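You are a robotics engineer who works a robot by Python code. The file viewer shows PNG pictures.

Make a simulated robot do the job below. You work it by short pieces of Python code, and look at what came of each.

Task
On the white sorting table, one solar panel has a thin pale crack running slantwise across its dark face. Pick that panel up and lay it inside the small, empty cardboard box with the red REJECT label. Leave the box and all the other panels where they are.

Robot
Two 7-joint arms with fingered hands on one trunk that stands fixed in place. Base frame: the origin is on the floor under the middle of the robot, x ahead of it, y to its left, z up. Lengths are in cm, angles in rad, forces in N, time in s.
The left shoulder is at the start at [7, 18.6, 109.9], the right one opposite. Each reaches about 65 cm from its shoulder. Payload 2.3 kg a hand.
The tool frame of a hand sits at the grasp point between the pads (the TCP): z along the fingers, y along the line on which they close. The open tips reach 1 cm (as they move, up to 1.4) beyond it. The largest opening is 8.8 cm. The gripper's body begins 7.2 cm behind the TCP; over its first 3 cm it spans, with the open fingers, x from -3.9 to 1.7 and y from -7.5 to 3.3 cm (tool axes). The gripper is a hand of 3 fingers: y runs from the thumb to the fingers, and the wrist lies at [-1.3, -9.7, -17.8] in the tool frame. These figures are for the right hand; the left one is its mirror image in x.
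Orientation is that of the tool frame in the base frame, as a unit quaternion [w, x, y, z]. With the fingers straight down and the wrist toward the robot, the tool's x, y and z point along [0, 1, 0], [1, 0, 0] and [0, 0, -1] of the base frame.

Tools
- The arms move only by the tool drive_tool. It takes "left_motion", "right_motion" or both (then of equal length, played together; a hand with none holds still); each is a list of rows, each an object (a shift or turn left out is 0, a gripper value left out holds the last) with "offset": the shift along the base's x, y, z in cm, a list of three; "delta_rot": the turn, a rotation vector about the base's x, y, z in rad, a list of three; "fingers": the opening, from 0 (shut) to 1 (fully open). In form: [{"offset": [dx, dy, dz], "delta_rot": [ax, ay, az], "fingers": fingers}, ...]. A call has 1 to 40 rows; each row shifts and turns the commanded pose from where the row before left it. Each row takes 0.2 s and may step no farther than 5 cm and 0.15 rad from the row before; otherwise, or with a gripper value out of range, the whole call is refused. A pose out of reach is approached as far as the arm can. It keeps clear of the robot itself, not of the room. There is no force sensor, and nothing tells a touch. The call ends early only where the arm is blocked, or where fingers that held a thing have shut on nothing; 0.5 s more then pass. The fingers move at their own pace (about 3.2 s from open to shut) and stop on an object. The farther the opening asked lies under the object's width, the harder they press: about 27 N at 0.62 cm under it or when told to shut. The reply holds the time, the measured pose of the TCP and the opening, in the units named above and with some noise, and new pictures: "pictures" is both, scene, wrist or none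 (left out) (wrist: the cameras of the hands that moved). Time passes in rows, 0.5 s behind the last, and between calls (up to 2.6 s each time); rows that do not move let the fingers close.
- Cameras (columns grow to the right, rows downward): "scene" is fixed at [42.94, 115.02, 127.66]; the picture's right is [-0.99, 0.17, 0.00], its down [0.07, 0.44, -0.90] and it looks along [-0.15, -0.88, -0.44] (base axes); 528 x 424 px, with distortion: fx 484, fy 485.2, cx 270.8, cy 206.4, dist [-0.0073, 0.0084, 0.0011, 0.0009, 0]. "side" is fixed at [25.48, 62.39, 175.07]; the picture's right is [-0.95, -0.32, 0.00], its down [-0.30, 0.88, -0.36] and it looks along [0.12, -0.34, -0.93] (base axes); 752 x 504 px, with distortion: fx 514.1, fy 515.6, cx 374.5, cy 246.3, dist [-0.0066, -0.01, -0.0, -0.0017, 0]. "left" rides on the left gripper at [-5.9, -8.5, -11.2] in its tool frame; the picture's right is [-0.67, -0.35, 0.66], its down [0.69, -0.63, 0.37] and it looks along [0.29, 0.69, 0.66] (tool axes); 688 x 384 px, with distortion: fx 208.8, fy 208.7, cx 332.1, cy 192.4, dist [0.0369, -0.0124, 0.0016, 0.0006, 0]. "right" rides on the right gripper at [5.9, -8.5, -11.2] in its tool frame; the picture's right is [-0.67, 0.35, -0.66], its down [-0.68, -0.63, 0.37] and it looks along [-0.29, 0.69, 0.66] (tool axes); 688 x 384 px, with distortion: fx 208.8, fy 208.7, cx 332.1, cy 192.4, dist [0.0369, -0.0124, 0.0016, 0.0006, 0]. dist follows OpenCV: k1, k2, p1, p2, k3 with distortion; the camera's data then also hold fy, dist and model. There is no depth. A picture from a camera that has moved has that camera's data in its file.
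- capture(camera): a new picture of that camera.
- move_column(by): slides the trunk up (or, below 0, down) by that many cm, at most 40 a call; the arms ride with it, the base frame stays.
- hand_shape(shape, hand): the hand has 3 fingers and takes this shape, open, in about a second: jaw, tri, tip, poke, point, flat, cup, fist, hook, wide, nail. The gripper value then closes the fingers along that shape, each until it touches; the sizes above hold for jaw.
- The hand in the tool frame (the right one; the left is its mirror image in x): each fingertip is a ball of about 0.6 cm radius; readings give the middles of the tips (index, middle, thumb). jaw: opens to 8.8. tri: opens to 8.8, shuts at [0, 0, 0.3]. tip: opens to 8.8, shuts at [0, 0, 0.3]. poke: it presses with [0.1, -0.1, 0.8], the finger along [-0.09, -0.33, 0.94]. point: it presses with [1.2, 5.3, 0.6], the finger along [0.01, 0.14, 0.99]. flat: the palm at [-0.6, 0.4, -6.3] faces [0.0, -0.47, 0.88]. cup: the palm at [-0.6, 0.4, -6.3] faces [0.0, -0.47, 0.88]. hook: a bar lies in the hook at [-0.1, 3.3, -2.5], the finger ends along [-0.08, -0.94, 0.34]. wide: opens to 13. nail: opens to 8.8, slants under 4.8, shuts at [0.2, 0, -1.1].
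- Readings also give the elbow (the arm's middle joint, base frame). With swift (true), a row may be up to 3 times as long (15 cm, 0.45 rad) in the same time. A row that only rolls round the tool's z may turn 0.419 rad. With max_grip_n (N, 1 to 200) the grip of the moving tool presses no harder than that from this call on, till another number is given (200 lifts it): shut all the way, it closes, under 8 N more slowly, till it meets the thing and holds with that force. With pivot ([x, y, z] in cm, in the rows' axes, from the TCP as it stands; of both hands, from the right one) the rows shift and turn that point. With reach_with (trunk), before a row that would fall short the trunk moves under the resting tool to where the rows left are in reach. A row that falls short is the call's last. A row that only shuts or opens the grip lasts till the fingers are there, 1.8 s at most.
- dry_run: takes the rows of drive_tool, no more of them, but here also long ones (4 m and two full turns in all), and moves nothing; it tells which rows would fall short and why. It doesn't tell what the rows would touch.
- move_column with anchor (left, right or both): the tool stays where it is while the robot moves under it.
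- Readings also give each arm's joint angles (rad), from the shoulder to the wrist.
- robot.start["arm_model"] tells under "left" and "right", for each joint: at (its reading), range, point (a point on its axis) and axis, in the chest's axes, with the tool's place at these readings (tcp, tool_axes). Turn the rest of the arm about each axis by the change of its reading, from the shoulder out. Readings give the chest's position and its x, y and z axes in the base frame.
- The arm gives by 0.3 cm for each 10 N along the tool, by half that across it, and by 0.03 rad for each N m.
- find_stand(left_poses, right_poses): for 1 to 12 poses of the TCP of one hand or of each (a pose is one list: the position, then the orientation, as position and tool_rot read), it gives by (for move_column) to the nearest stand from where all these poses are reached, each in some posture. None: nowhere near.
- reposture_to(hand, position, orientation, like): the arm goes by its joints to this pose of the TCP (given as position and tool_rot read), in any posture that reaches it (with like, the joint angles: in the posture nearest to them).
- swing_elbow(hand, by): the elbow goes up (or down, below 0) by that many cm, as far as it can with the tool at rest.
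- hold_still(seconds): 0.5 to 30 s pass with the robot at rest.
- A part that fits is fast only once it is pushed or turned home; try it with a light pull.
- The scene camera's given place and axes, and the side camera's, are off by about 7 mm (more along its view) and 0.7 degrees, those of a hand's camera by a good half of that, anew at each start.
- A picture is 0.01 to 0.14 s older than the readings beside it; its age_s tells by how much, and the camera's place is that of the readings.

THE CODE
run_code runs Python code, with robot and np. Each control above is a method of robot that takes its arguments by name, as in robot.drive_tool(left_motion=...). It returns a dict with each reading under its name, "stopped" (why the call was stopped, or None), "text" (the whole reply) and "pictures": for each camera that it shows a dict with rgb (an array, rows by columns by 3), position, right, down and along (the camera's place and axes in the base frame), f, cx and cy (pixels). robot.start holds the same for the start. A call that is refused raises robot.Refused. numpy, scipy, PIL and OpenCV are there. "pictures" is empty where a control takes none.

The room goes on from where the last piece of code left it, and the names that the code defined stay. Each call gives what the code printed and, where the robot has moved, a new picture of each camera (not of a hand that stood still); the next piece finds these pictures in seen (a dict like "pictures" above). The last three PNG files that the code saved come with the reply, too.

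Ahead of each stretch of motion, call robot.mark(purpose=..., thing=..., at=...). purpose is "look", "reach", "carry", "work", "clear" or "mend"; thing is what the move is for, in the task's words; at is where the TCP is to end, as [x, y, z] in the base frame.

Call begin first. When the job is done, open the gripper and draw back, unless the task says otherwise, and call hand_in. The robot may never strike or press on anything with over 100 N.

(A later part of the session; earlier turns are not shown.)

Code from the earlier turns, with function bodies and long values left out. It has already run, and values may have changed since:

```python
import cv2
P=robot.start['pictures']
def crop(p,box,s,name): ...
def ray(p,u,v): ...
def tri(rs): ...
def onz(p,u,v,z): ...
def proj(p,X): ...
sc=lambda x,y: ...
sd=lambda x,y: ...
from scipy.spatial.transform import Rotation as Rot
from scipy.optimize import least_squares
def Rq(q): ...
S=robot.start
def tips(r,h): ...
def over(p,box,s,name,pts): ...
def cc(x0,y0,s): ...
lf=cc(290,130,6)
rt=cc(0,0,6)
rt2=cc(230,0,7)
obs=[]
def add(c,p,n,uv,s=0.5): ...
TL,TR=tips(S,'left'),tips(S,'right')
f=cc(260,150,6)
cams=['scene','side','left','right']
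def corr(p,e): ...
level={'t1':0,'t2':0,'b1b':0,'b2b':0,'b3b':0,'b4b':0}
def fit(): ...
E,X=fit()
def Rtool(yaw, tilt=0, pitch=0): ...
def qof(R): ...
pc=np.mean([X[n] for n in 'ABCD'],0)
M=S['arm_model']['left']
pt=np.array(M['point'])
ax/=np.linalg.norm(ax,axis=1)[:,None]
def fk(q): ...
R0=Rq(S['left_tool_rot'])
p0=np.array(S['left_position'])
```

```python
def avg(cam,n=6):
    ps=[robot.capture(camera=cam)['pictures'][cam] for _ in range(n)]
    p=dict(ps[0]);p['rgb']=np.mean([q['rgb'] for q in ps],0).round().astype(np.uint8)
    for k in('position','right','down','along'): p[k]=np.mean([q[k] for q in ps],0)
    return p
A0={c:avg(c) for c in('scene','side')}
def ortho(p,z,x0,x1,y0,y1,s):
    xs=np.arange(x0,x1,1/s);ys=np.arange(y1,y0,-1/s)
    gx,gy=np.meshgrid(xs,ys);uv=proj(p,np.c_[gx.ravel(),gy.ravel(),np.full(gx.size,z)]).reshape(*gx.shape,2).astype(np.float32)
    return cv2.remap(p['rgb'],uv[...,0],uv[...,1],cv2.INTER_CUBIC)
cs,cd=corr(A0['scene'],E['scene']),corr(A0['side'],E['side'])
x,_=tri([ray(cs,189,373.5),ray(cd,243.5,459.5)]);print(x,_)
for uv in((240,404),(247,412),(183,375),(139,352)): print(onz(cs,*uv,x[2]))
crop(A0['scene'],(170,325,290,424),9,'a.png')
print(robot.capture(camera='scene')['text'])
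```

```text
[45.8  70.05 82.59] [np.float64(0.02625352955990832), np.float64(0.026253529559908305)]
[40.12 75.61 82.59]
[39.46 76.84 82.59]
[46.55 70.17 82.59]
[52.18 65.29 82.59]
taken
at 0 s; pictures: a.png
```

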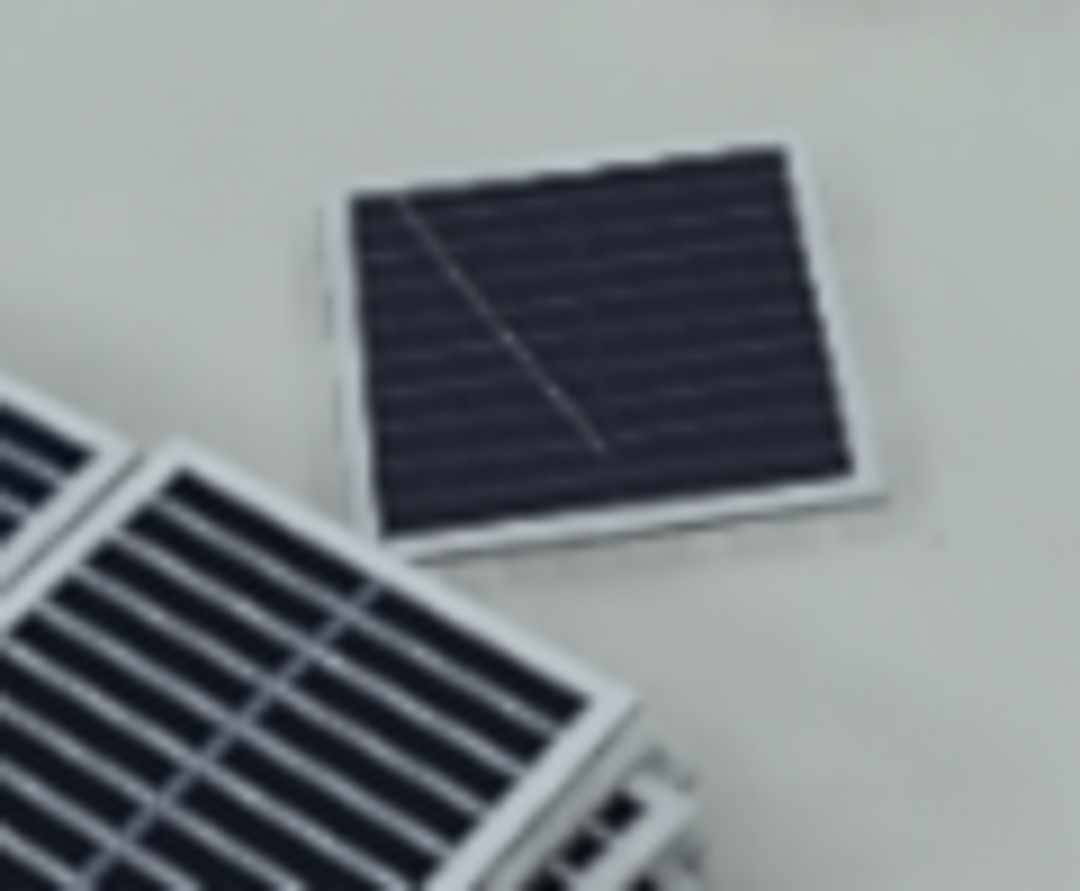

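```python
from scipy.spatial.transform import Slerp
def Rgrasp(yaw,tilt,mid,th):
    # rotation which puts the line thumb->middle level along 'yaw', leaning by 'tilt' about that line
    l=np.array(mid)-np.array(th);l/=np.linalg.norm(l)
    z=np.array([0,0,1.]);z=z-l*(z@l);z/=np.linalg.norm(z)
    F=Rot.from_matrix(np.array([np.cross(l,z),l,z]).T)
    return Rtool(yaw,-tilt)*F.inv()
mid=np.array([.87,5.02,.31]);th=np.array([0,-5.0,.12])
Rg=Rgrasp(90.8,21,mid,th)
pg=np.array([pc[0],pc[1],78.8])-Rg.apply((mid+th)/2)
w=pg+Rg.apply([1.3,-9.7,-17.8]);print(pg,w,np.hypot(w[0]-7.06,w[1]-18.62))
def rows_from(ps,Rs,fs=None):
    out=[]
    for i in range(1,len(ps)):
        d=dict(offset=[float(v) for v in ps[i]-ps[i-1]],delta_rot=[float(v) for v in (Rs[i]*Rs[i-1].inv()).as_rotvec()])
        if fs is not None: d['fingers']=float(fs[i])
        out.append(d)
    return out
def bez(cp,t):
    cp=[np.array(c,float) for c in cp]
    while len(cp)>1: cp=[a*(1-t)+b*t for a,b in zip(cp,cp[1:])]
    return cp[0]
def path(cp,Ra,Rb,n):
    ts=np.linspace(0,1,n+1);ts=.5*ts+.5*(3*ts**2-2*ts**3)
    sl=Slerp([0,1],Rot.concatenate([Ra,Rb]))
    return [bez(cp,t) for t in ts],[sl(min(1,t)) for t in ts]
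p1=p0-[0,0,14];pre=pg+[0,0,2.5]
rows=rows_from(*path([p1,pre+[-4,-4,9],pre],R0,Rg,15))
print(max(np.linalg.norm(r['delta_rot']) for r in rows))
print(robot.dry_run(left_motion=rows+[dict(offset=[0,0,-2.8])])['text'])
```

```text
[39.99 64.65 79.15] [31.82 54.65 94.84] 43.71922088183844
0.12799386424364462
left hand would fall short: row 13, 14, 15 (row 13: joint 7 at its end (1 is at the shoulder); short by 0.5 cm and 0.035 rad; another posture of the arm reaches the last pose; with reach_with the robot looks for a place from which the rows are in reach)
left fingertips at the last pose, as now bent (base frame): [[40.6, 69.3, 93.1], [39.4, 69.5, 92.5], [39.6, 59.4, 92.5]]
at 0 s; pictures: scene, side
```

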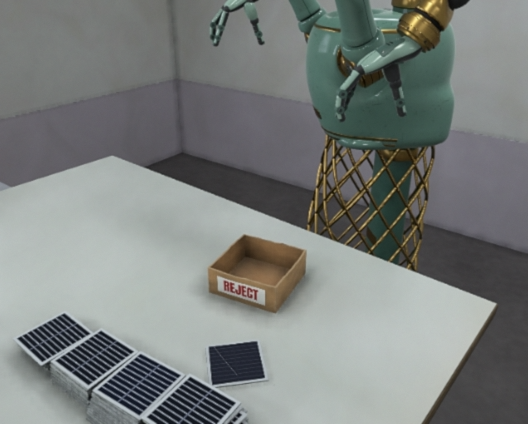

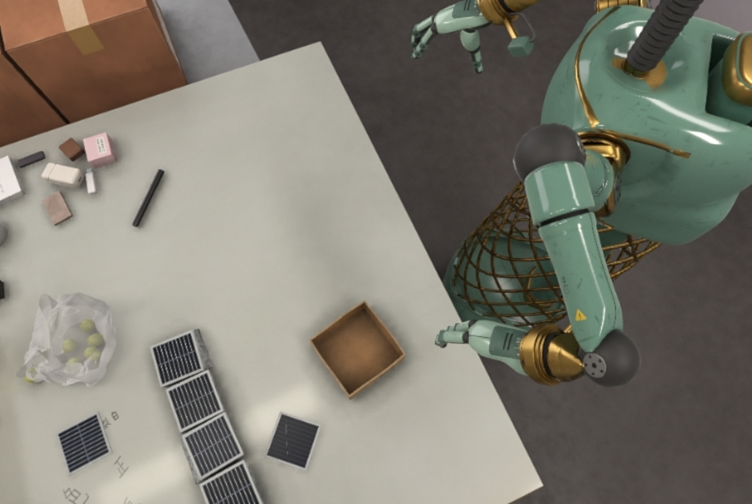

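```python
lo,hi=np.array(M['range']).T
Cax=np.array(S['chest axes']).T;Cp=np.array(S['chest position'])
def fkb(q,dz):
    p,R,pts=fk(q);o=Cp+[0,0,dz]
    return Cax@p+o,Cax@R,pts@Cax.T+o
print(fkb(M['at'],0)[0])
def ik(p,R,dz,q0,wreg=1e-3):
    def r(q):
        a,B,_=fkb(q,dz);return np.r_[a-p,20*(Rot.from_matrix(B)*R.inv()).as_rotvec(),wreg*(q-q0)]
    s=least_squares(r,np.clip(q0,lo+1e-3,hi-1e-3),bounds=(lo,hi),max_nfev=60)
    return s.x,np.linalg.norm(s.fun[:6])
rng=np.random.default_rng(0)
bc=np.mean([X[n] for n in('b1','b2','b3','b4')],0);print(bc)
for nm,p,R in(('grasp',pg,Rg),('place',np.array([bc[0],bc[1],79.5]),Rgrasp(65,21,mid,th))):
    sol=[]
    for i in range(30):
        q,e=ik(p,R,-14,rng.uniform(lo,hi))
        if e<.02: sol.append(np.r_[q,fkb(q,-14)[2][3]])
    print(nm);print(np.array(sorted(sol,key=lambda s:(s[5]>0,s[2]))))
```

```text
[ 15.83  45.33 107.35]
[33.9  46.4  83.14]
grasp
[[ 1.85  0.83 -0.71  0.5   0.51 -0.54  0.53 21.24 36.57 98.24]
 [ 1.91  0.89 -0.47  0.5   0.11 -0.52  0.67 20.53 37.07 98.55]
 [ 1.94  0.93 -0.31  0.5  -0.16 -0.52  0.77 20.03 37.42 98.62]
 [ 1.96  1.02  0.05  0.5  -0.68 -0.56  0.94 19.02 38.11 98.39]
 [ 1.94  1.08  0.3   0.5  -0.98 -0.61  1.02 18.45 38.48 98.02]
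 [ 1.77  1.18  0.95  0.5  -1.53 -0.73  1.09 17.57 39.05 96.77]
 [ 1.28  1.18  2.18  0.5  -2.24 -0.92  1.   17.44 39.06 94.27]
 [ 1.28  1.18  2.19  0.5  -2.25 -0.92  1.   17.45 39.05 94.24]
 [ 1.26  1.17  2.26  0.5  -2.29 -0.93  0.99 17.49 39.02 94.1 ]
 [ 1.72  0.76 -1.09  0.5  -2.03  0.63 -2.77 22.18 35.89 97.21]
 [ 1.79  0.79 -0.9   0.5  -2.32  0.58 -2.71 21.77 36.19 97.79]
 [ 1.85  0.83 -0.7   0.5  -2.64  0.54 -2.61 21.23 36.58 98.25]
 [ 1.87  0.85 -0.65  0.5  -2.72  0.53 -2.58 21.08 36.69 98.34]
 [ 1.93  1.1   0.39  0.5   2.07  0.62 -2.1  18.29 38.59 97.87]
 [ 1.9   1.12  0.53  0.5   1.94  0.65 -2.08 18.05 38.75 97.6 ]
 [ 1.57  1.21  1.47  0.5   1.29  0.82 -2.07 17.31 39.2  95.7 ]
 [ 1.49  1.21  1.66  0.5   1.19  0.85 -2.08 17.3  39.2  95.33]
 [ 1.36  1.2   1.98  0.5   1.01  0.9  -2.11 17.35 39.14 94.67]
 [ 1.28  1.18  2.18  0.5   0.9   0.92 -2.14 17.45 39.06 94.25]
 [ 1.19  1.15  2.46  0.5   0.73  0.96 -2.18 17.68 38.88 93.67]
 [ 1.16  1.13  2.57  0.5   0.66  0.97 -2.2  17.8  38.79 93.45]]
place
[[  0.31   0.5   -2.27   2.04  -2.86  -1.85   0.41  14.33  31.1   78.09]
 [ -0.53   1.02  -2.22   2.04  -2.33  -1.4    1.12   3.01  39.09  86.32]
 [ -0.61   1.05  -2.19   2.04  -2.31  -1.36   1.16   2.58  39.41  87.24]
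 [ -0.8    1.11  -2.1    2.04  -2.27  -1.28   1.24   1.84  39.99  89.28]
 [  1.33   0.02  -1.7    2.04   2.49  -1.61  -0.75  29.28  21.39  90.78]
 [  2.49   0.33  -0.97   2.04   2.19  -0.6   -1.71  20.84  27.88 111.88]
 [  2.53   0.36  -0.95   2.04   2.21  -0.56  -1.76  20.1   28.39 112.2 ]
 [  2.65   0.44  -0.9    2.04   2.3   -0.44  -1.96  17.62  30.1  112.87]
 [  1.58   1.94   1.53   2.04  -2.18  -1.01   1.46   0.99  40.8   95.86]
 [  1.1    1.96   1.86   2.04  -2.16  -0.85   1.6    1.45  40.62  99.59]
 [  0.74   0.21  -2.07   2.04  -0.18   1.88   3.    22.71  25.49  80.61]
 [  0.79   0.19  -2.04   2.04  -0.22   1.87   2.95  23.48  24.99  81.21]
 [  1.88   0.05  -1.32   2.04  -0.91   1.18   1.97  28.86  22.09 102.39]
 [  2.31   0.22  -1.06   2.04  -0.98   0.78   1.63  23.99  25.67 109.84]
 [  2.64   0.44  -0.9    2.04  -0.85   0.45   1.2   17.81  29.98 112.84]
 [  2.7    0.48  -0.88   2.04  -0.78   0.4    1.08  16.71  30.73 112.98]
 [  2.75   0.51  -0.87   2.04  -0.71   0.36   0.96  15.73  31.4  113.02]
 [  2.94   0.66  -0.83   2.04  -0.14   0.26   0.24  11.91  33.97 112.4 ]
 [  2.97   0.67  -0.82   2.04  -0.06   0.25   0.14  11.51  34.24 112.26]
 [  0.94   1.98   1.95   2.04   0.98   0.79  -1.49   1.77  40.45 100.89]
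 [  0.91   1.99   1.98   2.04   0.98   0.78  -1.48   1.86  40.4  101.2 ]
 [  0.8    2.01   2.04   2.04   0.98   0.74  -1.44   2.18  40.22 102.16]]
at 0 s; pictures: none, as the robot has not moved
```

```python
hi_p=pre+[0,0,14]
qh,e=ik(hi_p,Rg,0,np.array([1.95,.89,-.47,.5,.11,-.52,.67]),1e-2);print(qh,e)
qs=np.array(S['left_joint angles'])
for t in np.linspace(0,1,11):
    a,B,pts=fkb(qs+(qh-qs)*t,0);print(round(t,1),a,B[:,2],np.linalg.norm(np.cross(a-p0,(hi_p-p0)/np.linalg.norm(hi_p-p0))).round(1))
# plain rows by other ways
for yawm,tm,pm in((45,0,0),(45,0,-15),(60,0,-10),(70,0,0),(30,0,0),(50,-10,-20),(60,-10,-30)):
    Rm=Rtool(yawm,tm,pm)
    ps,_=path([p0,(p0+hi_p)/2+[0,0,2],hi_p],R0,Rg,18)
    sl=Slerp([0,.55,1],Rot.concatenate([R0,Rm,Rg]));Rs=[sl(t) for t in np.linspace(0,1,19)]
    print(yawm,tm,pm,robot.dry_run(left_motion=rows_from(ps,Rs))['text'][:140])
```

```text
[ 2.    0.88 -0.52  0.5   0.08 -0.58  0.67] 1.0663337240003685e-06
0.0 [ 15.83  45.32 107.35] [ 0.  0. -1.] 0.1
0.1 [ 19.85  52.17 106.38] [ 0.01  0.24 -0.97] 3.2
0.2 [ 24.6   57.95 106.35] [ 0.06  0.44 -0.9 ] 6.1
0.3 [ 29.23  62.49 106.91] [ 0.11  0.58 -0.81] 8.7
0.4 [ 32.99  65.9  107.54] [ 0.14  0.66 -0.73] 10.8
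0.5 [ 35.46  68.38 107.66] [ 0.15  0.7  -0.7 ] 12.2
0.6 [ 36.7   70.   106.77] [ 0.13  0.69 -0.71] 12.3
0.7 [ 37.15  70.62 104.63] [ 0.13  0.61 -0.78] 11.0
0.8 [ 37.49  70.   101.51] [ 0.16  0.47 -0.87] 8.3
0.9 [38.35 67.97 98.16] [ 0.24  0.27 -0.93] 4.5
1.0 [39.99 64.65 95.65] [ 0.36  0.02 -0.93] 0.0
45 0 0 left hand would fall short: row 17, 18 (row 17: joint 7 at its end (1 is at the shoulder); short by 1.4 cm and 0.087 rad; another posture of
45 0 -15 left hand would fall short: row 17, 18 (row 17: joint 7 at its end (1 is at the shoulder); short by 0.6 cm and 0.035 rad; another posture of
60 0 -10 left hand would fall short: row 17, 18 (row 17: joint 7 at its end (1 is at the shoulder); short by 1.4 cm and 0.07 rad; another posture of 
70 0 0 left hand would fall short: row 15, 16, 17, 18 (row 15: joint 7 at its end (1 is at the shoulder); short by 0.7 cm and 0.017 rad; another po
30 0 0 left hand would fall short: row 17, 18 (row 17: joint 7 at its end (1 is at the shoulder); short by 0.8 cm and 0.07 rad; another posture of 
50 -10 -20 left hand would fall short: row 17, 18 (row 17: joint 7 at its end (1 is at the shoulder); short by 0.4 cm and 0.035 rad; another posture of
60 -10 -30 every row is in reach
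left fingertips at the last pose, as now bent (base frame): [[40.7, 69.3, 95.9], [39.4, 69.5, 95.3], [39.6, 59.4, 95.3
at 0 s; pictures: scene, side
```

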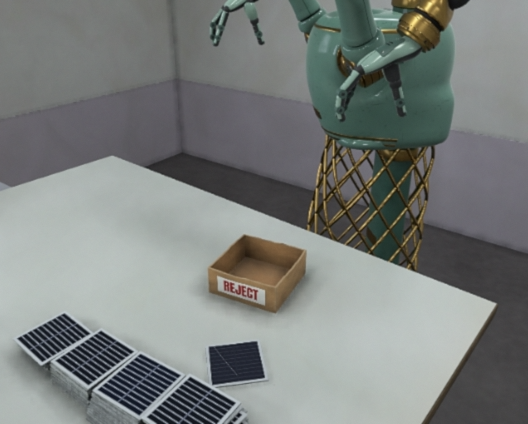

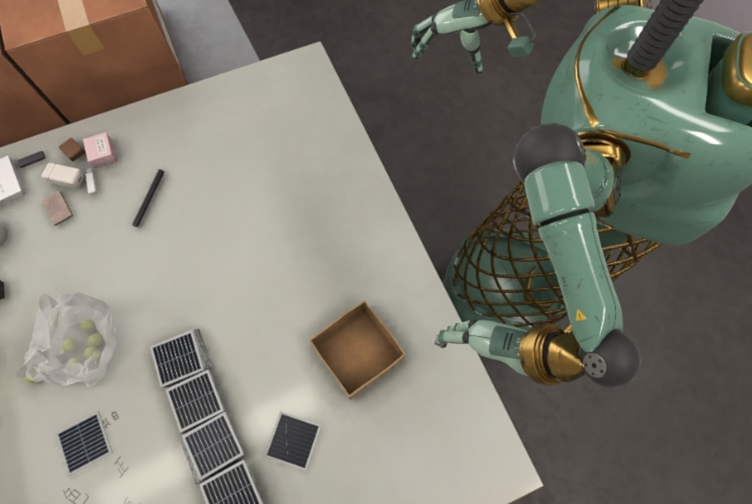

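```python
robot.mark(purpose='reach',thing='cracked solar panel',at=[float(v) for v in pg])
r1=robot.reposture_to(hand='left',position=[float(v) for v in hi_p],orientation=qof(Rg),like=[float(v) for v in qh])
print(r1['text'])
A1={c:avg(c,3) for c in('scene','side','left')}
T1=tips(r1,'left');print(T1)
pp=np.vstack([T1]+[X[n] for n in 'abcd'])
for c in A1: print(c,proj(corr(A1[c],E[c]),pp))
```

```text
clock: 2.9
left_position: [40.19, 65.06, 95.58]
left_tool_rot: [0.179, 0.035, 0.983, 0.017]
left_width: 8.77
left_shape: jaw
left_fingertips: [[-0.52, 4.92, 0.15], [0.85, 5.03, 0.28], [-0.05, -4.95, 0.14]]
left_joint angles: [2.026, 0.887, -0.489, 0.513, 0.01, -0.571, 0.691]
left_elbow: [20.21, 37.14, 114.09]
right_position: [32.45, 5.35, 112.48]
right_tool_rot: [0.0, 0.706, 0.708, 0.0]
right_width: 8.76
right_shape: jaw
right_fingertips: [[0.44, 4.9, 0.19], [-0.89, 5.01, 0.34], [-0.08, -5.06, 0.11]]
right_joint angles: [2.581, 0.051, 1.478, 1.616, 1.932, 1.484, -1.607]
right_elbow: [19.3, -17.41, 129.08]
trunk travel left (down, up): [-65.7, 18.3]
chest position: [0.44, 0.46, 109.87]
chest axes: [[1.0, 0.0, -0.0038], [0.0, 1.0, -0.0041], [0.0038, 0.0041, 1.0]]
[[41.04 69.93 95.85]
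 [39.81 70.14 95.25]
 [39.98 60.12 95.24]]
scene [[223.38 280.18]
 [234.62 284.67]
 [226.05 239.99]
 [208.3  346.5 ]
 [256.83 340.67]
 [264.87 377.36]
 [211.74 384.58]]
side [[252.79 470.98]
 [261.02 475.35]
 [286.33 405.41]
 [281.54 413.5 ]
 [318.47 426.03]
 [304.53 467.37]
 [266.66 454.32]]
left [[329.08 179.89]
 [319.65 190.21]
 [382.35 289.22]
 [435.23 308.7 ]
 [384.11 343.97]
 [354.33 287.02]
 [396.03 258.36]]
at 3 s; pictures: scene, left, side
```

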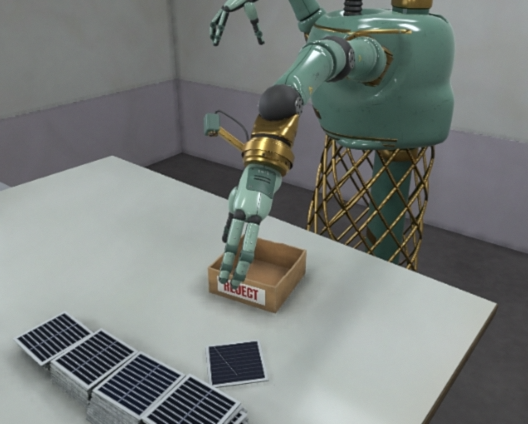

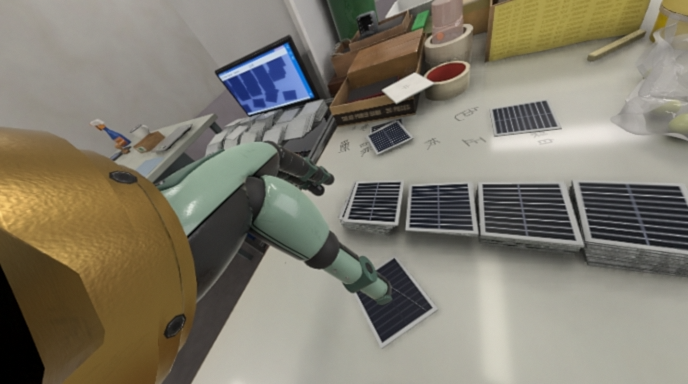

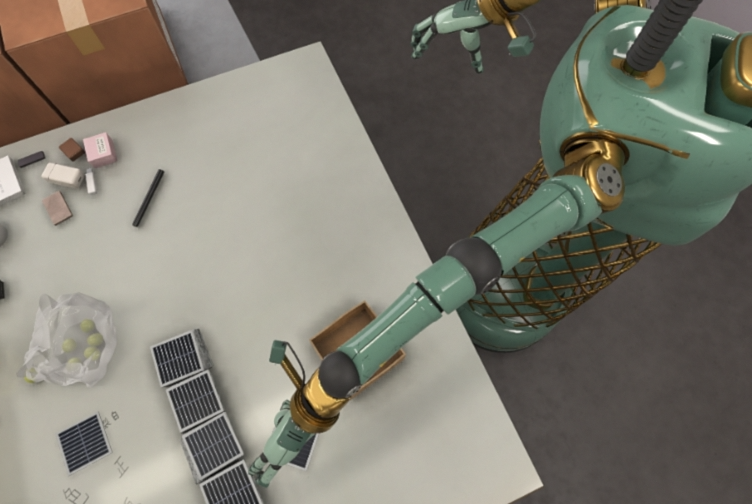

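```python
over(corr(A1['left'],E['left']),(340,245,450,355),9,'a.png',[X[n] for n in 'abcdABCD'])
crop(A1['left'],(330,90,688,280),4,'b.png')
over(corr(A1['scene'],E['scene']),(200,190,290,300),9,'c.png',T1)
```

```text
at 3 s; pictures: a.png, b.png, c.png
```

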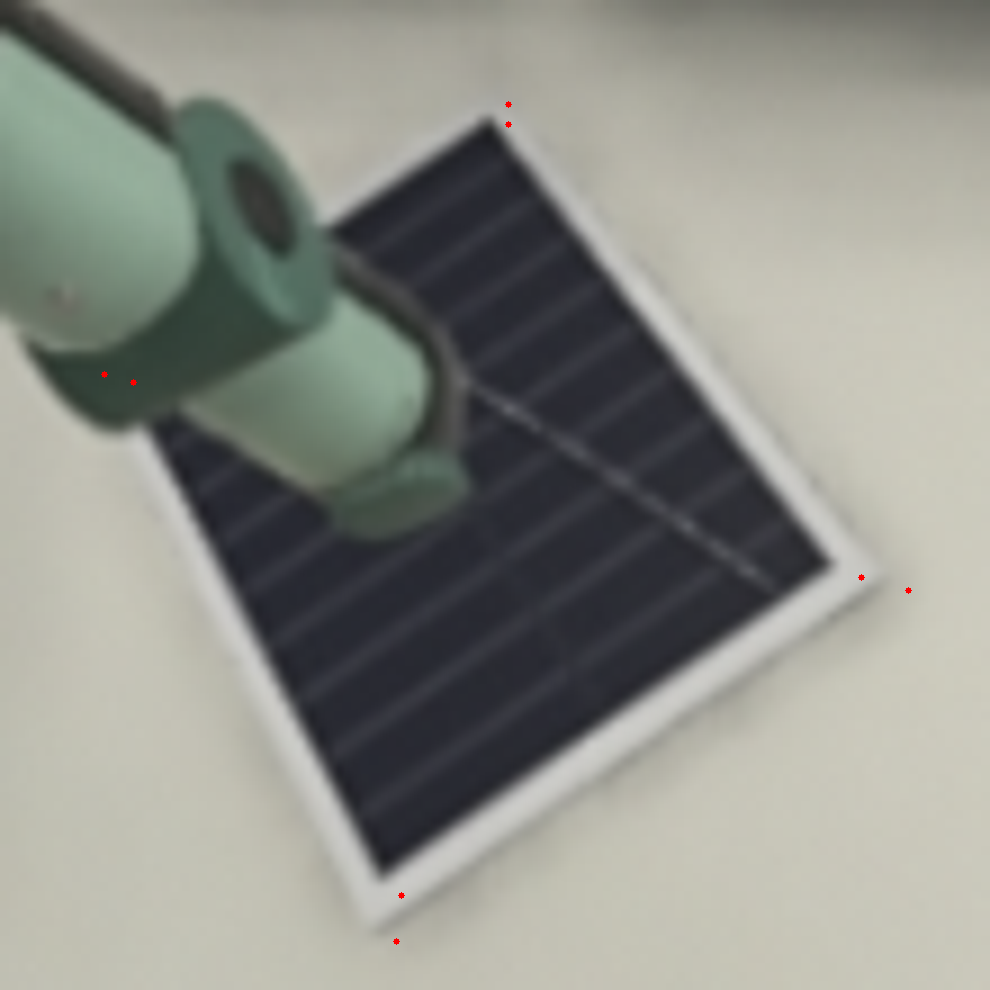

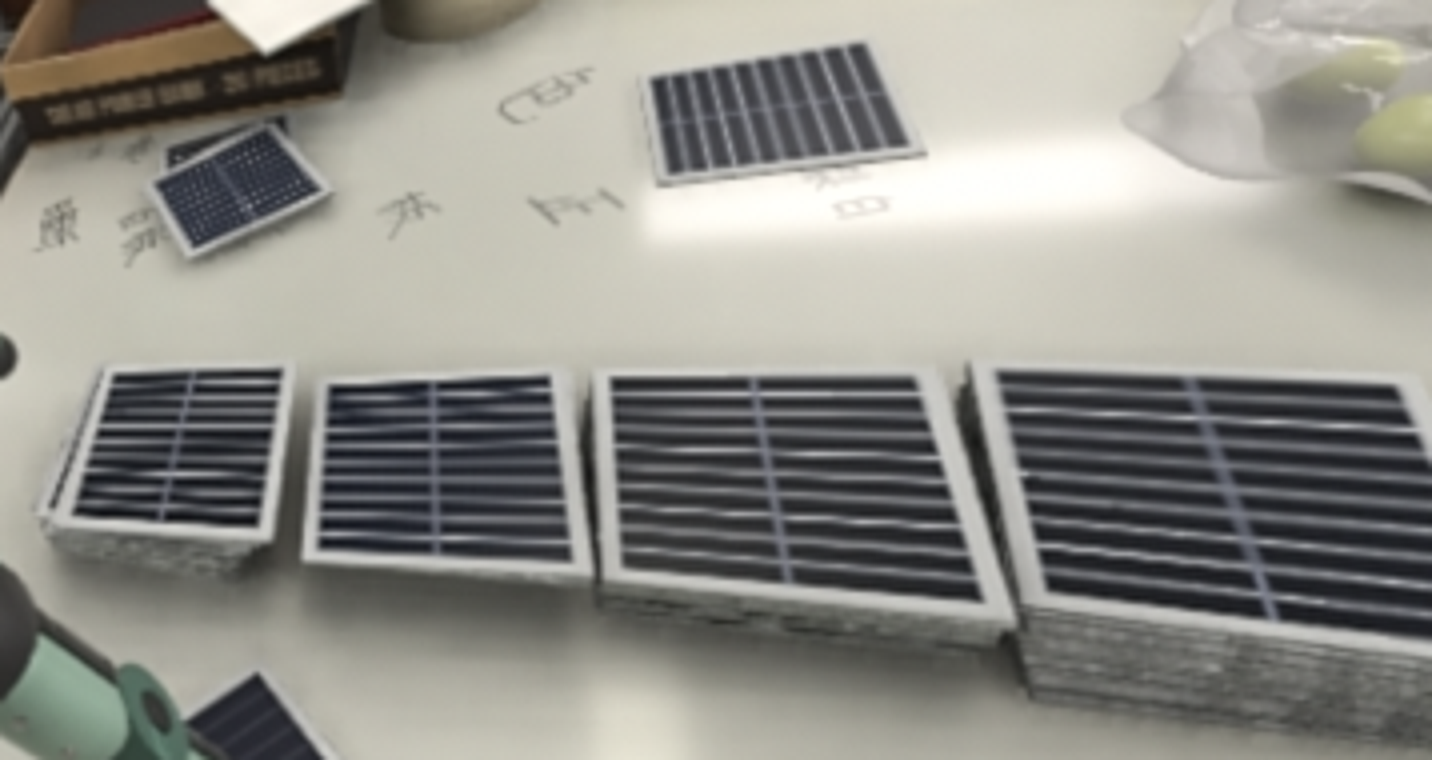

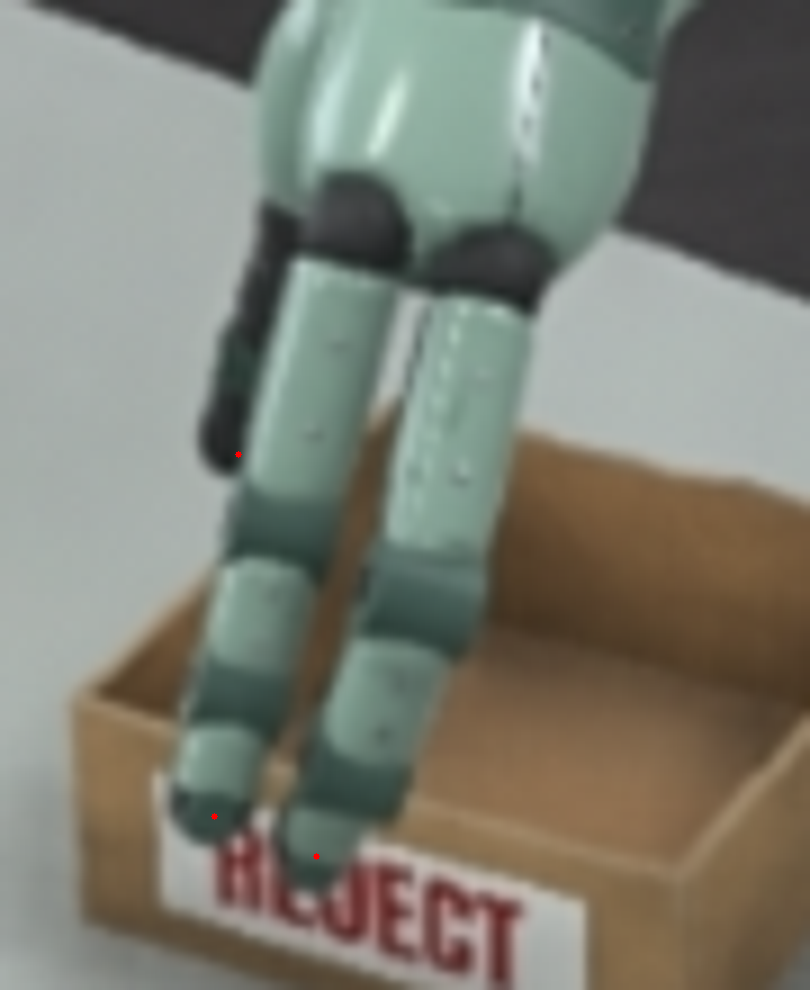

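```python
f=cc(340,245,9)
for n,a in dict(a=(834,565),b=(381,881),d=(490,116),A=(884,578),B=(373,930)).items(): add('left',A1['left'],n,f(*a),.4)
f=cc(200,190,9)
add('scene',A1['scene'],T1[0],f(210,802),.8);add('scene',A1['scene'],T1[1],f(313,845),.8);add('scene',A1['scene'],T1[2],f(233,438),.6)
E,X=fit()
r2=robot.move_column(by=-14)
print(r2['text'])
A2={c:avg(c,4) for c in('scene','side','left')}
T2=tips(r2,'left');print(T2)
over(corr(A2['left'],E['left']),(280,150,480,330),5,'a.png',[X[n] for n in 'abcdABCD']+list(T2))
over(corr(A2['scene'],E['scene']),(190,290,290,400),9,'b.png',T2)
```

```text
cost 17.808429679491752 zt,zp [78.17 78.43] [0.14 0.11]
scene [-0.24  0.36 -0.08] [-0.23 -0.22 -0.6 ]
side [-0.17 -0.31 -0.4 ] [0.56 0.36 0.13]
left [-0.51  0.26 -0.33] [-0.62 -0.06 -0.07]
right [ 0.05  0.31 -0.93] [-0.14 -0.09 -0.01]
A [43.51 60.97 78.44] [0.07 0.07 0.11]
B [35.7  60.86 78.43] [0.07 0.07 0.12]
C [35.61 68.69 78.43] [0.08 0.09 0.12]
D [43.2  68.76 78.43] [0.08 0.1  0.12]
a [43.11 61.35 78.44] [0.07 0.07 0.11]
b [36.06 61.22 78.43] [0.06 0.07 0.11]
b1 [35.34 37.8  83.  ] [0.09 0.1  0.13]
b1b [35.23 37.85 78.16] [0.12 0.12 0.16]
b2 [25.14 44.95 83.12] [0.08 0.09 0.13]
b2b [25.15 44.96 78.15] [0.11 0.12 0.14]
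b3 [32.3  55.13 83.11] [0.08 0.1  0.12]
b3b [32.33 55.15 78.2 ] [0.08 0.09 0.13]
b4 [42.37 47.97 83.04] [0.08 0.1  0.12]
b4b [42.4  47.92 78.17] [0.11 0.25 0.17]
c [35.97 68.34 78.44] [0.08 0.1  0.12]
d [43.01 68.5  78.44] [0.07 0.07 0.11]
p1 [85.51 36.74 78.7 ] [0.42 0.21 0.47]
p2 [86.46 23.37 78.54] [0.48 0.25 0.5 ]
t1 [ 66.7  -21.13  78.18] [0.31 0.45 0.17]
t2 [-4.03 58.1  78.17] [0.18 0.16 0.16]
clock: 5.1
left_position: [40.26, 64.98, 81.63]
left_tool_rot: [0.18, 0.035, 0.983, 0.018]
left_width: 8.77
left_shape: jaw
left_fingertips: [[-0.52, 4.92, 0.15], [0.85, 5.03, 0.28], [-0.05, -4.95, 0.14]]
left_joint angles: [2.021, 0.878, -0.52, 0.511, 0.059, -0.574, 0.674]
left_elbow: [20.25, 36.84, 100.18]
right_position: [32.42, 5.35, 98.53]
right_tool_rot: [0.0, 0.706, 0.708, 0.0]
right_width: 8.76
right_shape: jaw
right_fingertips: [[0.44, 4.9, 0.19], [-0.89, 5.01, 0.34], [-0.08, -5.06, 0.11]]
right_joint angles: [2.585, 0.047, 1.478, 1.609, 1.936, 1.485, -1.613]
right_elbow: [19.22, -17.55, 115.28]
trunk travel left (down, up): [-51.7, 32.3]
chest position: [0.32, 0.42, 95.95]
chest axes: [[1.0, 0.0, -0.0037], [0.0, 1.0, -0.0039], [0.0037, 0.0039, 1.0]]
[[41.1  69.85 81.91]
 [39.88 70.06 81.31]
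 [40.05 60.04 81.28]]
at 6 s; pictures: scene, right, left, side, a.png, b.png
```

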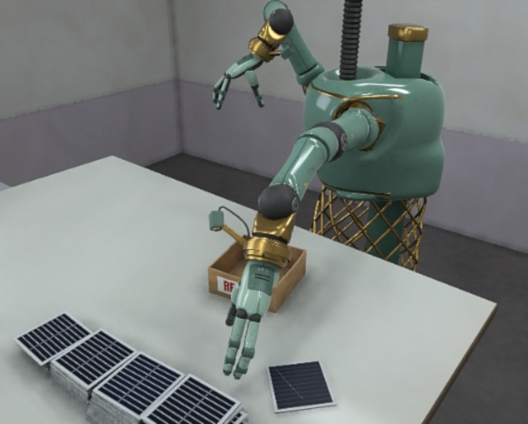

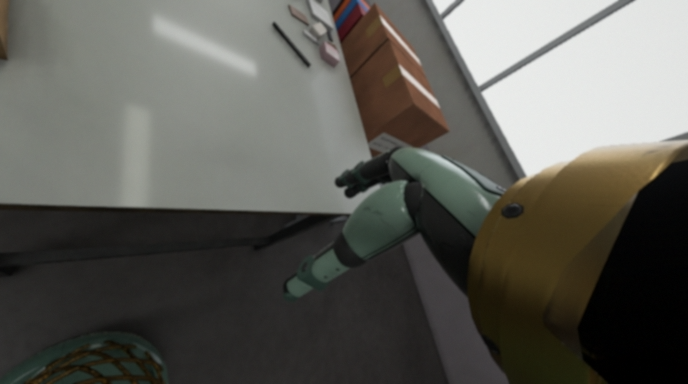

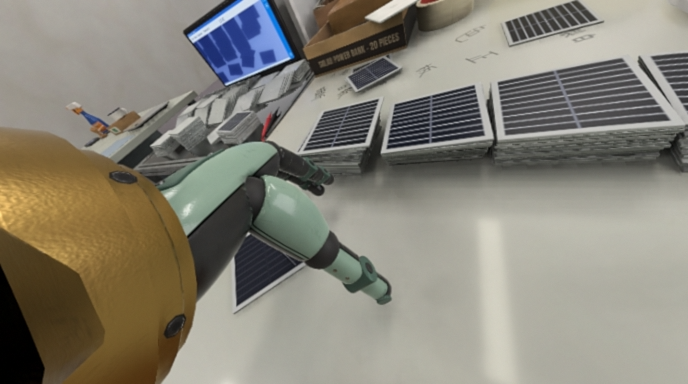

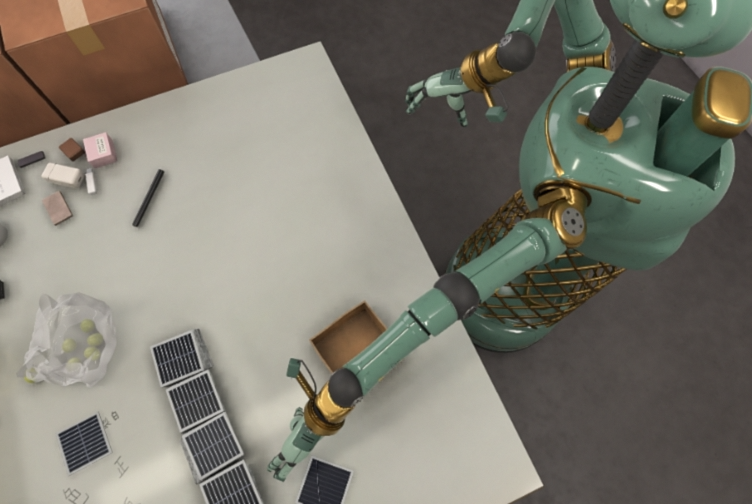

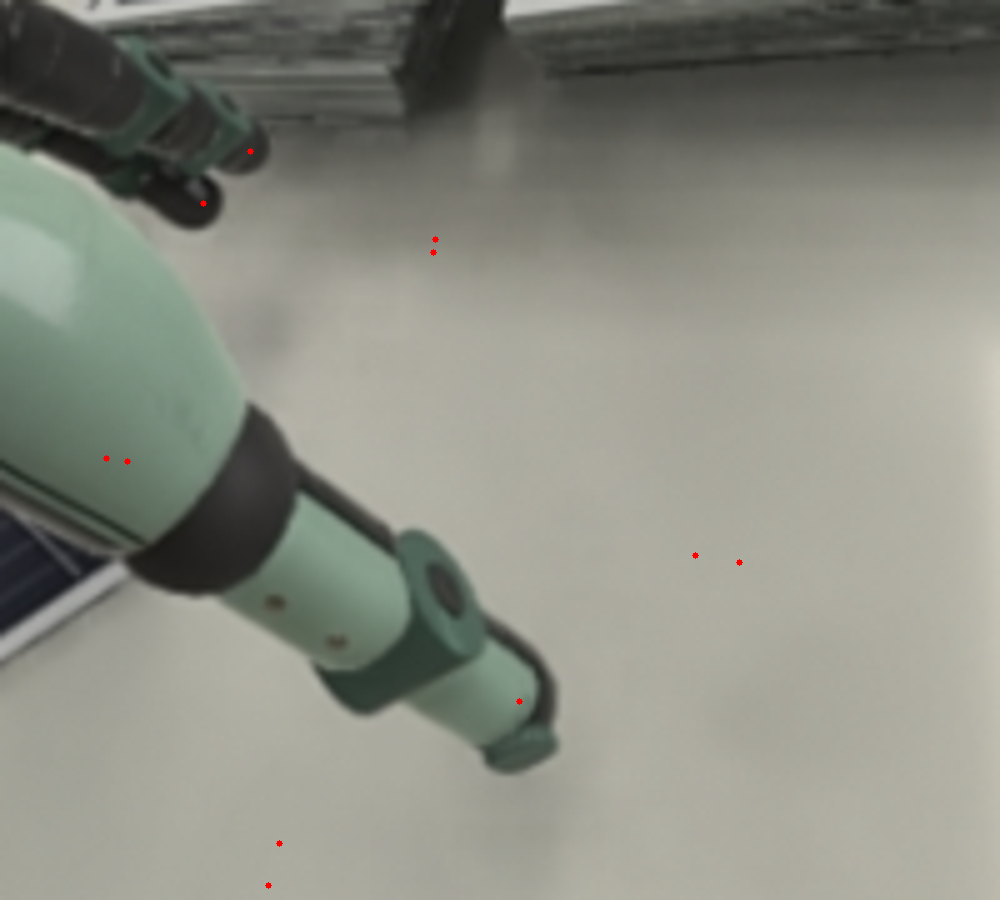

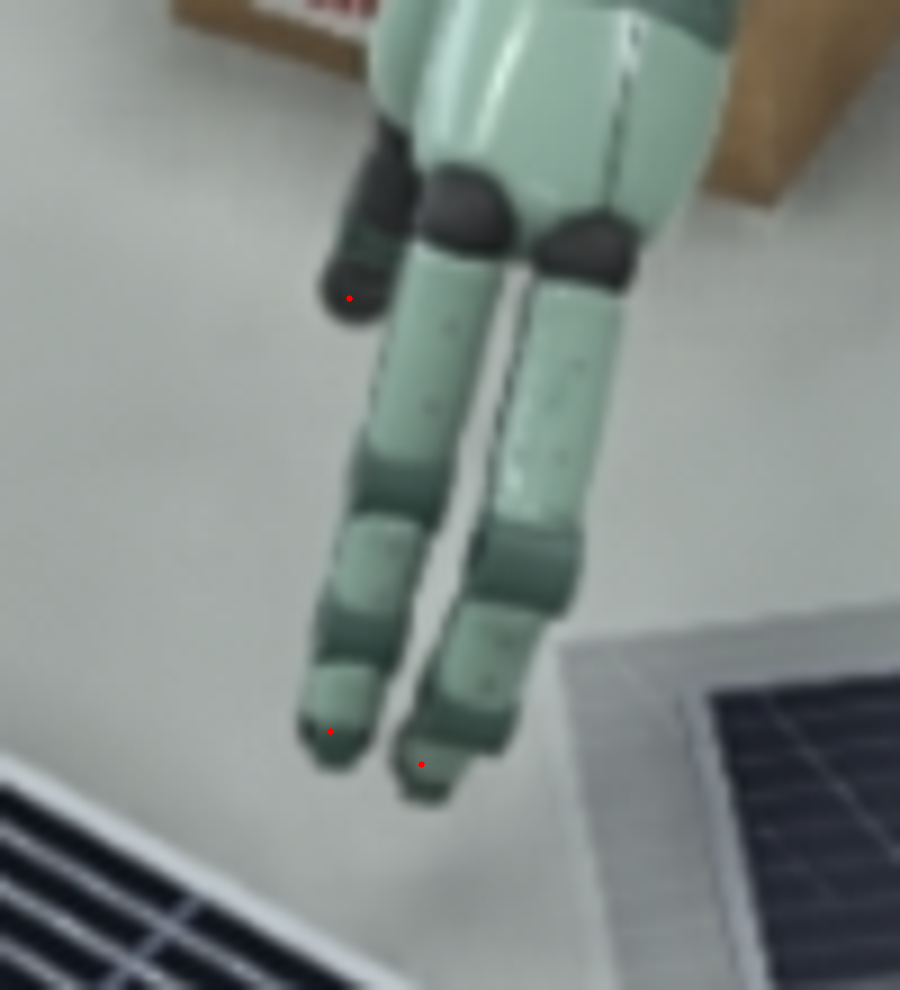

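```python
A3={c:avg(c,4) for c in('scene','side','left')}
print(np.abs(A3['scene']['rgb'].astype(int)-seen['scene']['rgb'])[350:420,255:345].max())
crop(A3['scene'],(255,345,350,424),10,'a.png')
crop(A3['side'],(260,440,370,504),10,'b.png')
crop(A3['left'],(220,220,320,325),9,'c.png')
```

```text
4
at 6 s; pictures: a.png, b.png, c.png
```

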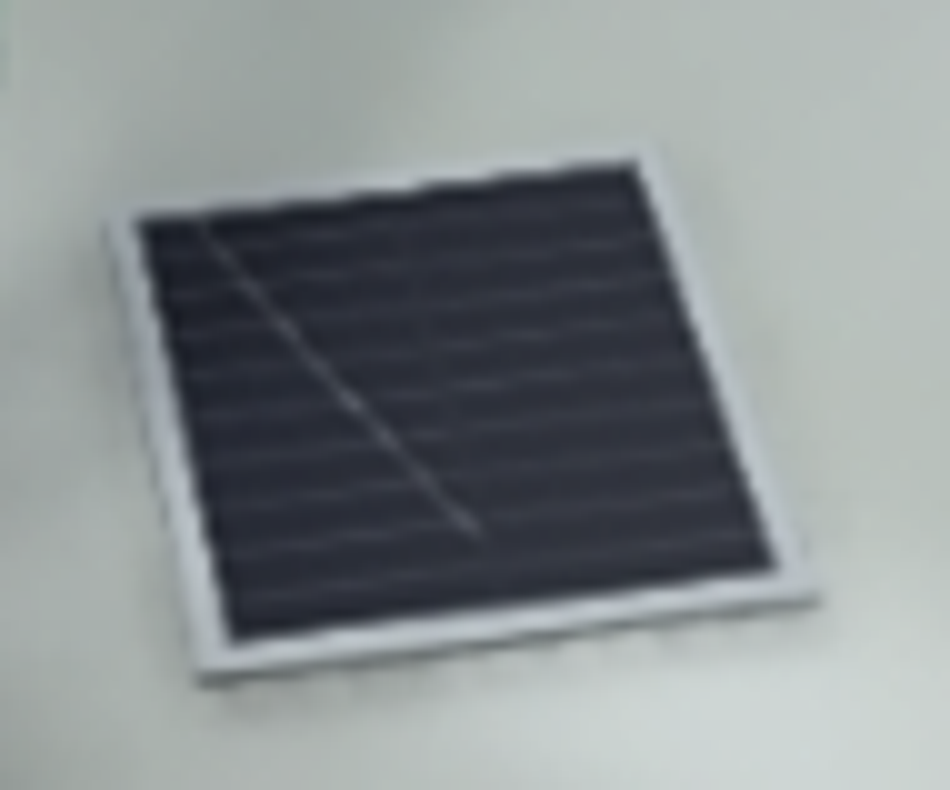

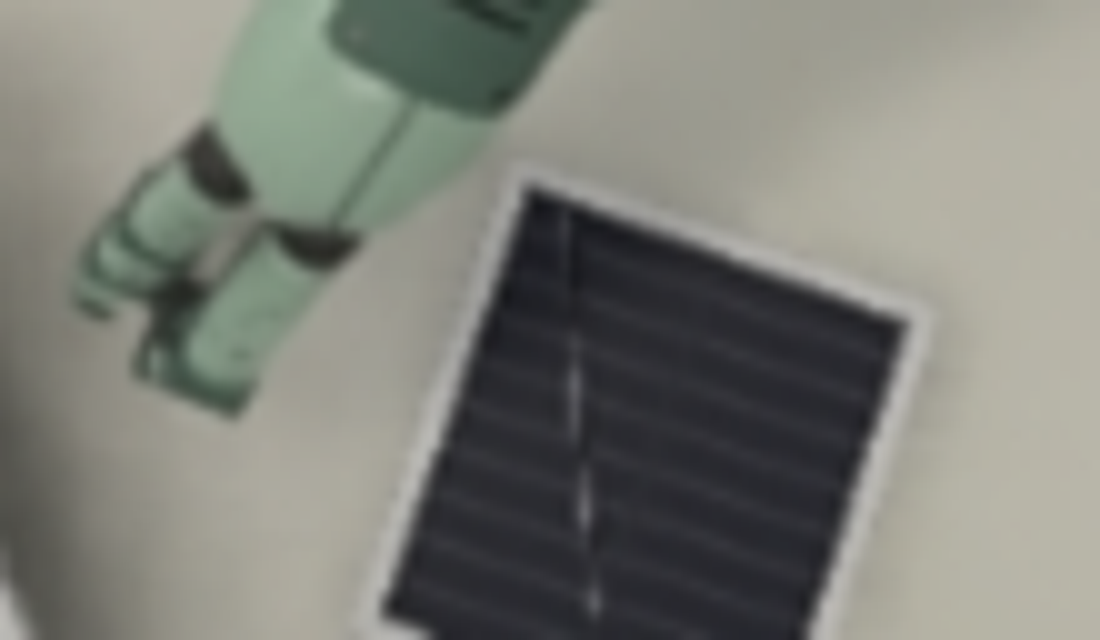

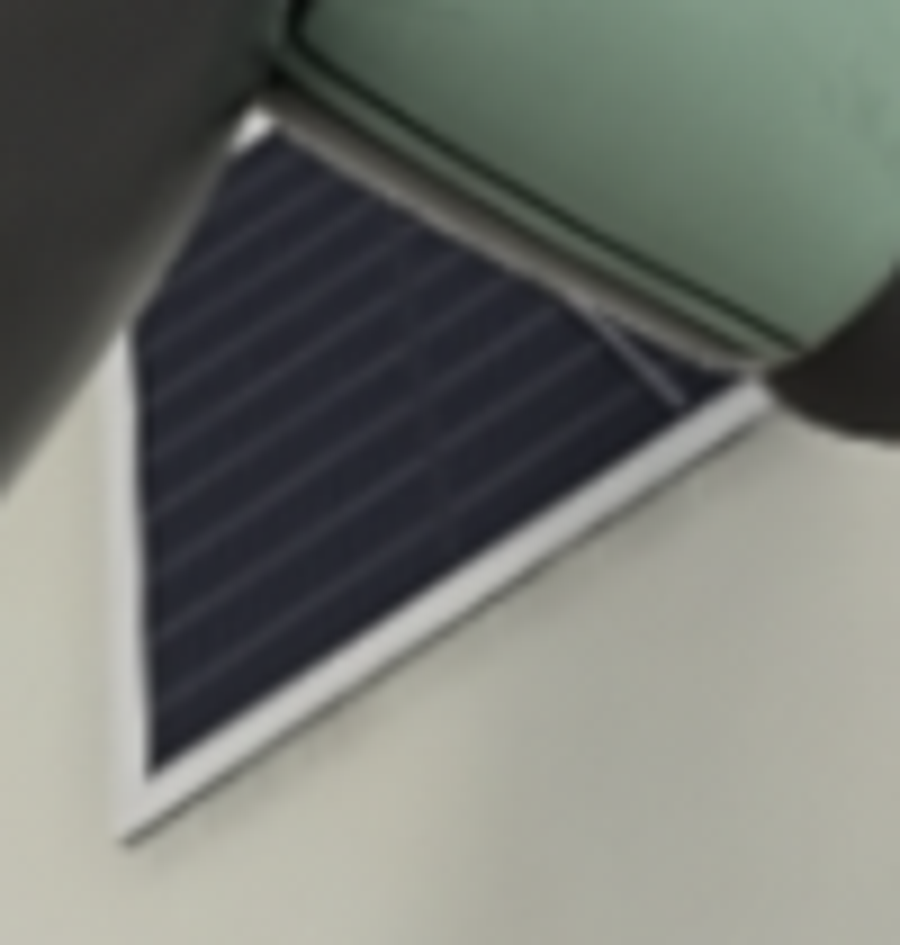

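```python
f=cc(190,290,9)
add('scene',A3['scene'],T2[0],f(334,728),.6);add('scene',A3['scene'],T2[1],f(428,760),.6);add('scene',A3['scene'],T2[2],f(357,288),.5)
f=cc(255,345,10);SC=dict(a=(133,218),b=(637,159),c=(779,570),d=(231,642),A=(101,201),B=(659,141),C=(820,588),D=(197,671))
for n in 'abdB': add('scene',A3['scene'],n+'_2',f(*SC[n]))
g=cc(260,440,10)
for n,a in dict(a=(528,180),b=(911,319),d=(379,617),B=(936,304)).items(): add('side',A3['side'],n+'_2',g(*a))
g=cc(220,220,9)
add('left',A3['left'],'b_2',g(148,783),.5);add('left',A3['left'],'B_2',g(117,842),.7)
E,X=fit()
zp=X['a'][2]
N={n:onz(corr(A3['scene'],E['scene']),*f(*a),zp) for n,a in SC.items()}
for n in N: print(n,N[n],N[n]-X[n])
pc2=np.mean([N[n] for n in 'abcd'],0);print(pc2,np.mean([N[n] for n in 'ABCD'],0))
sh=np.array(r2['chest position'])+np.array(r2['chest axes']).T@pt[1];print(sh)
for yaw in(100,90.8,80,10,0):
  for t in(0,10,15,20,25,30,35):
    R=Rgrasp(yaw,t if yaw>45 else -t,mid if yaw>45 else [-.52,4.92,.15],th);p=np.array([pc2[0],pc2[1],78.8])-R.apply((mid+th)/2)
    w=p+R.apply([1.3,-9.7,-17.8]);print(yaw,t,w,np.linalg.norm(w-sh).round(2))
```

```text
cost 21.093135934311796 zt,zp [78.11 78.37] [0.12 0.08]
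scene [-0.17  0.29 -0.23] [-0.3  -0.28 -0.53]
side [-0.17 -0.33 -0.46] [0.56 0.33 0.17]
left [-0.46  0.3  -0.33] [-0.58 -0.11 -0.22]
right [ 0.03  0.34 -0.89] [-0.07 -0.04 -0.  ]
A [43.58 60.98 78.37] [0.06 0.06 0.08]
B [35.76 60.85 78.37] [0.06 0.06 0.08]
B_2 [27.86 66.16 78.39] [0.06 0.07 0.09]
C [35.67 68.73 78.37] [0.07 0.08 0.08]
D [43.28 68.78 78.37] [0.07 0.09 0.08]
a [43.18 61.37 78.37] [0.06 0.06 0.08]
a_2 [35.32 66.46 78.37] [0.07 0.09 0.13]
b [36.12 61.22 78.37] [0.06 0.06 0.08]
b1 [35.4  37.79 82.96] [0.08 0.09 0.11]
b1b [35.31 37.84 78.1 ] [0.12 0.11 0.14]
b2 [25.18 44.94 83.06] [0.08 0.08 0.12]
b2b [25.2  44.95 78.08] [0.11 0.12 0.12]
b3 [32.35 55.13 83.05] [0.07 0.1  0.11]
b3b [32.38 55.16 78.13] [0.07 0.08 0.11]
b4 [42.43 47.97 83.  ] [0.07 0.09 0.11]
b4b [42.48 47.9  78.11] [0.1  0.24 0.15]
b_2 [28.25 66.5  78.43] [0.06 0.07 0.09]
c [36.03 68.37 78.38] [0.07 0.09 0.08]
d [43.07 68.53 78.38] [0.06 0.06 0.08]
d_2 [35.24 73.7  78.47] [0.06 0.09 0.13]
p1 [85.55 36.74 78.78] [0.41 0.21 0.45]
p2 [86.48 23.39 78.65] [0.47 0.24 0.46]
t1 [ 66.8  -21.23  78.11] [0.31 0.44 0.15]
t2 [-4.02 58.16 78.1 ] [0.17 0.16 0.14]
a [35.33 66.47 78.37] [-7.84  5.1   0.  ]
b [28.24 66.46 78.37] [-7.87  5.23  0.  ]
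c [28.22 73.61 78.37] [-7.8   5.24 -0.  ]
d [35.23 73.62 78.37] [-7.83  5.1  -0.  ]
A [35.72 66.09 78.37] [-7.85  5.11 -0.  ]
B [27.85 66.17 78.37] [-7.9   5.32  0.01]
C [27.79 73.96 78.37] [-7.88  5.23  0.  ]
D [35.72 73.99 78.37] [-7.55  5.21  0.01]
[31.76 70.04 78.37] [31.77 70.05 78.37]
[ 7.04 18.67 95.9 ]
100 0 [31.81 59.96 96.63] 48.15
100 10 [28.78 59.42 96.06] 46.19
100 15 [27.32 59.17 95.58] 45.29
100 20 [25.9  58.92 94.97] 44.46
100 25 [24.54 58.68 94.24] 43.7
100 30 [23.25 58.45 93.39] 43.03
100 35 [22.04 58.24 92.43] 42.46
90.8 0 [30.2  60.08 96.63] 47.45
90.8 10 [27.13 60.04 96.06] 45.99
90.8 15 [25.64 60.02 95.58] 45.34
90.8 20 [24.2  60.   94.97] 44.76
90.8 25 [22.82 59.98 94.24] 44.25
90.8 30 [21.51 59.96 93.39] 43.82
90.8 35 [20.28 59.94 92.43] 43.48
80 0 [28.36 60.55 96.63] 47.0
80 10 [25.33 61.08 96.06] 46.19
80 15 [23.87 61.34 95.58] 45.87
80 20 [22.45 61.59 94.97] 45.61
80 25 [21.09 61.83 94.24] 45.42
80 30 [19.8  62.06 93.39] 45.29
80 35 [18.59 62.27 92.43] 45.24
10 0 [22.05 68.69 96.79] 52.23
10 10 [22.59 65.61 96.57] 49.45
10 15 [22.86 64.09 96.26] 48.1
10 20 [23.12 62.61 95.82] 46.79
10 25 [23.38 61.17 95.25] 45.54
10 30 [23.62 59.79 94.55] 44.35
10 35 [23.85 58.47 93.74] 43.26
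0 0 [21.96 70.39 96.79] 53.84
0 10 [21.96 67.27 96.57] 50.84
0 15 [21.96 65.73 96.26] 49.37
0 20 [21.96 64.22 95.82] 47.93
0 25 [21.96 62.76 95.25] 46.55
0 30 [21.96 61.35 94.55] 45.24
0 35 [21.96 60.01 93.74] 44.01
at 6 s; pictures: none, as the robot has not moved
```

```python
mid=np.array([.85,5.03,.28]);th=np.array([-.05,-4.95,.14])
Rg2=Rgrasp(92.5,24.5,mid,th)
pg2=np.array([pc2[0],pc2[1],78.11+.58])-Rg2.apply((mid+th)/2)
print(pg2,np.linalg.norm(pg2+Rg2.apply([1.3,-9.7,-17.8])-sh))
pa=np.array(r2['left_position']);Ra=Rq(r2['left_tool_rot'])
hov=pg2+[0,0,.8]
rows=rows_from(*path([pa,.25*pa+.75*hov+[0,0,1.3],hov],Ra,Rg2,6))
print(robot.dry_run(left_motion=rows)['text'])
print(robot.dry_run(left_motion=rows+[dict(offset=[0,0,-1.1])])['text'])
print(robot.dry_run(left_motion=rows+[dict(offset=[0,0,-1.1]),dict(offset=[0,.2,0])])['text'])
```

```text
[32.03 69.97 79.04] 44.19888136634861
every row is in reach
left fingertips at the last pose, as now bent (base frame): [[32.4, 74.5, 80.1], [31.2, 74.7, 79.5], [31.6, 64.7, 79.5]]
every row is in reach
left fingertips at the last pose, as now bent (base frame): [[32.4, 74.5, 79.0], [31.2, 74.7, 78.4], [31.6, 64.7, 78.4]]
every row is in reach
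left fingertips at the last pose, as now bent (base frame): [[32.4, 74.7, 79.0], [31.2, 74.9, 78.4], [31.6, 64.9, 78.4]]
at 6 s; pictures: scene, side
```

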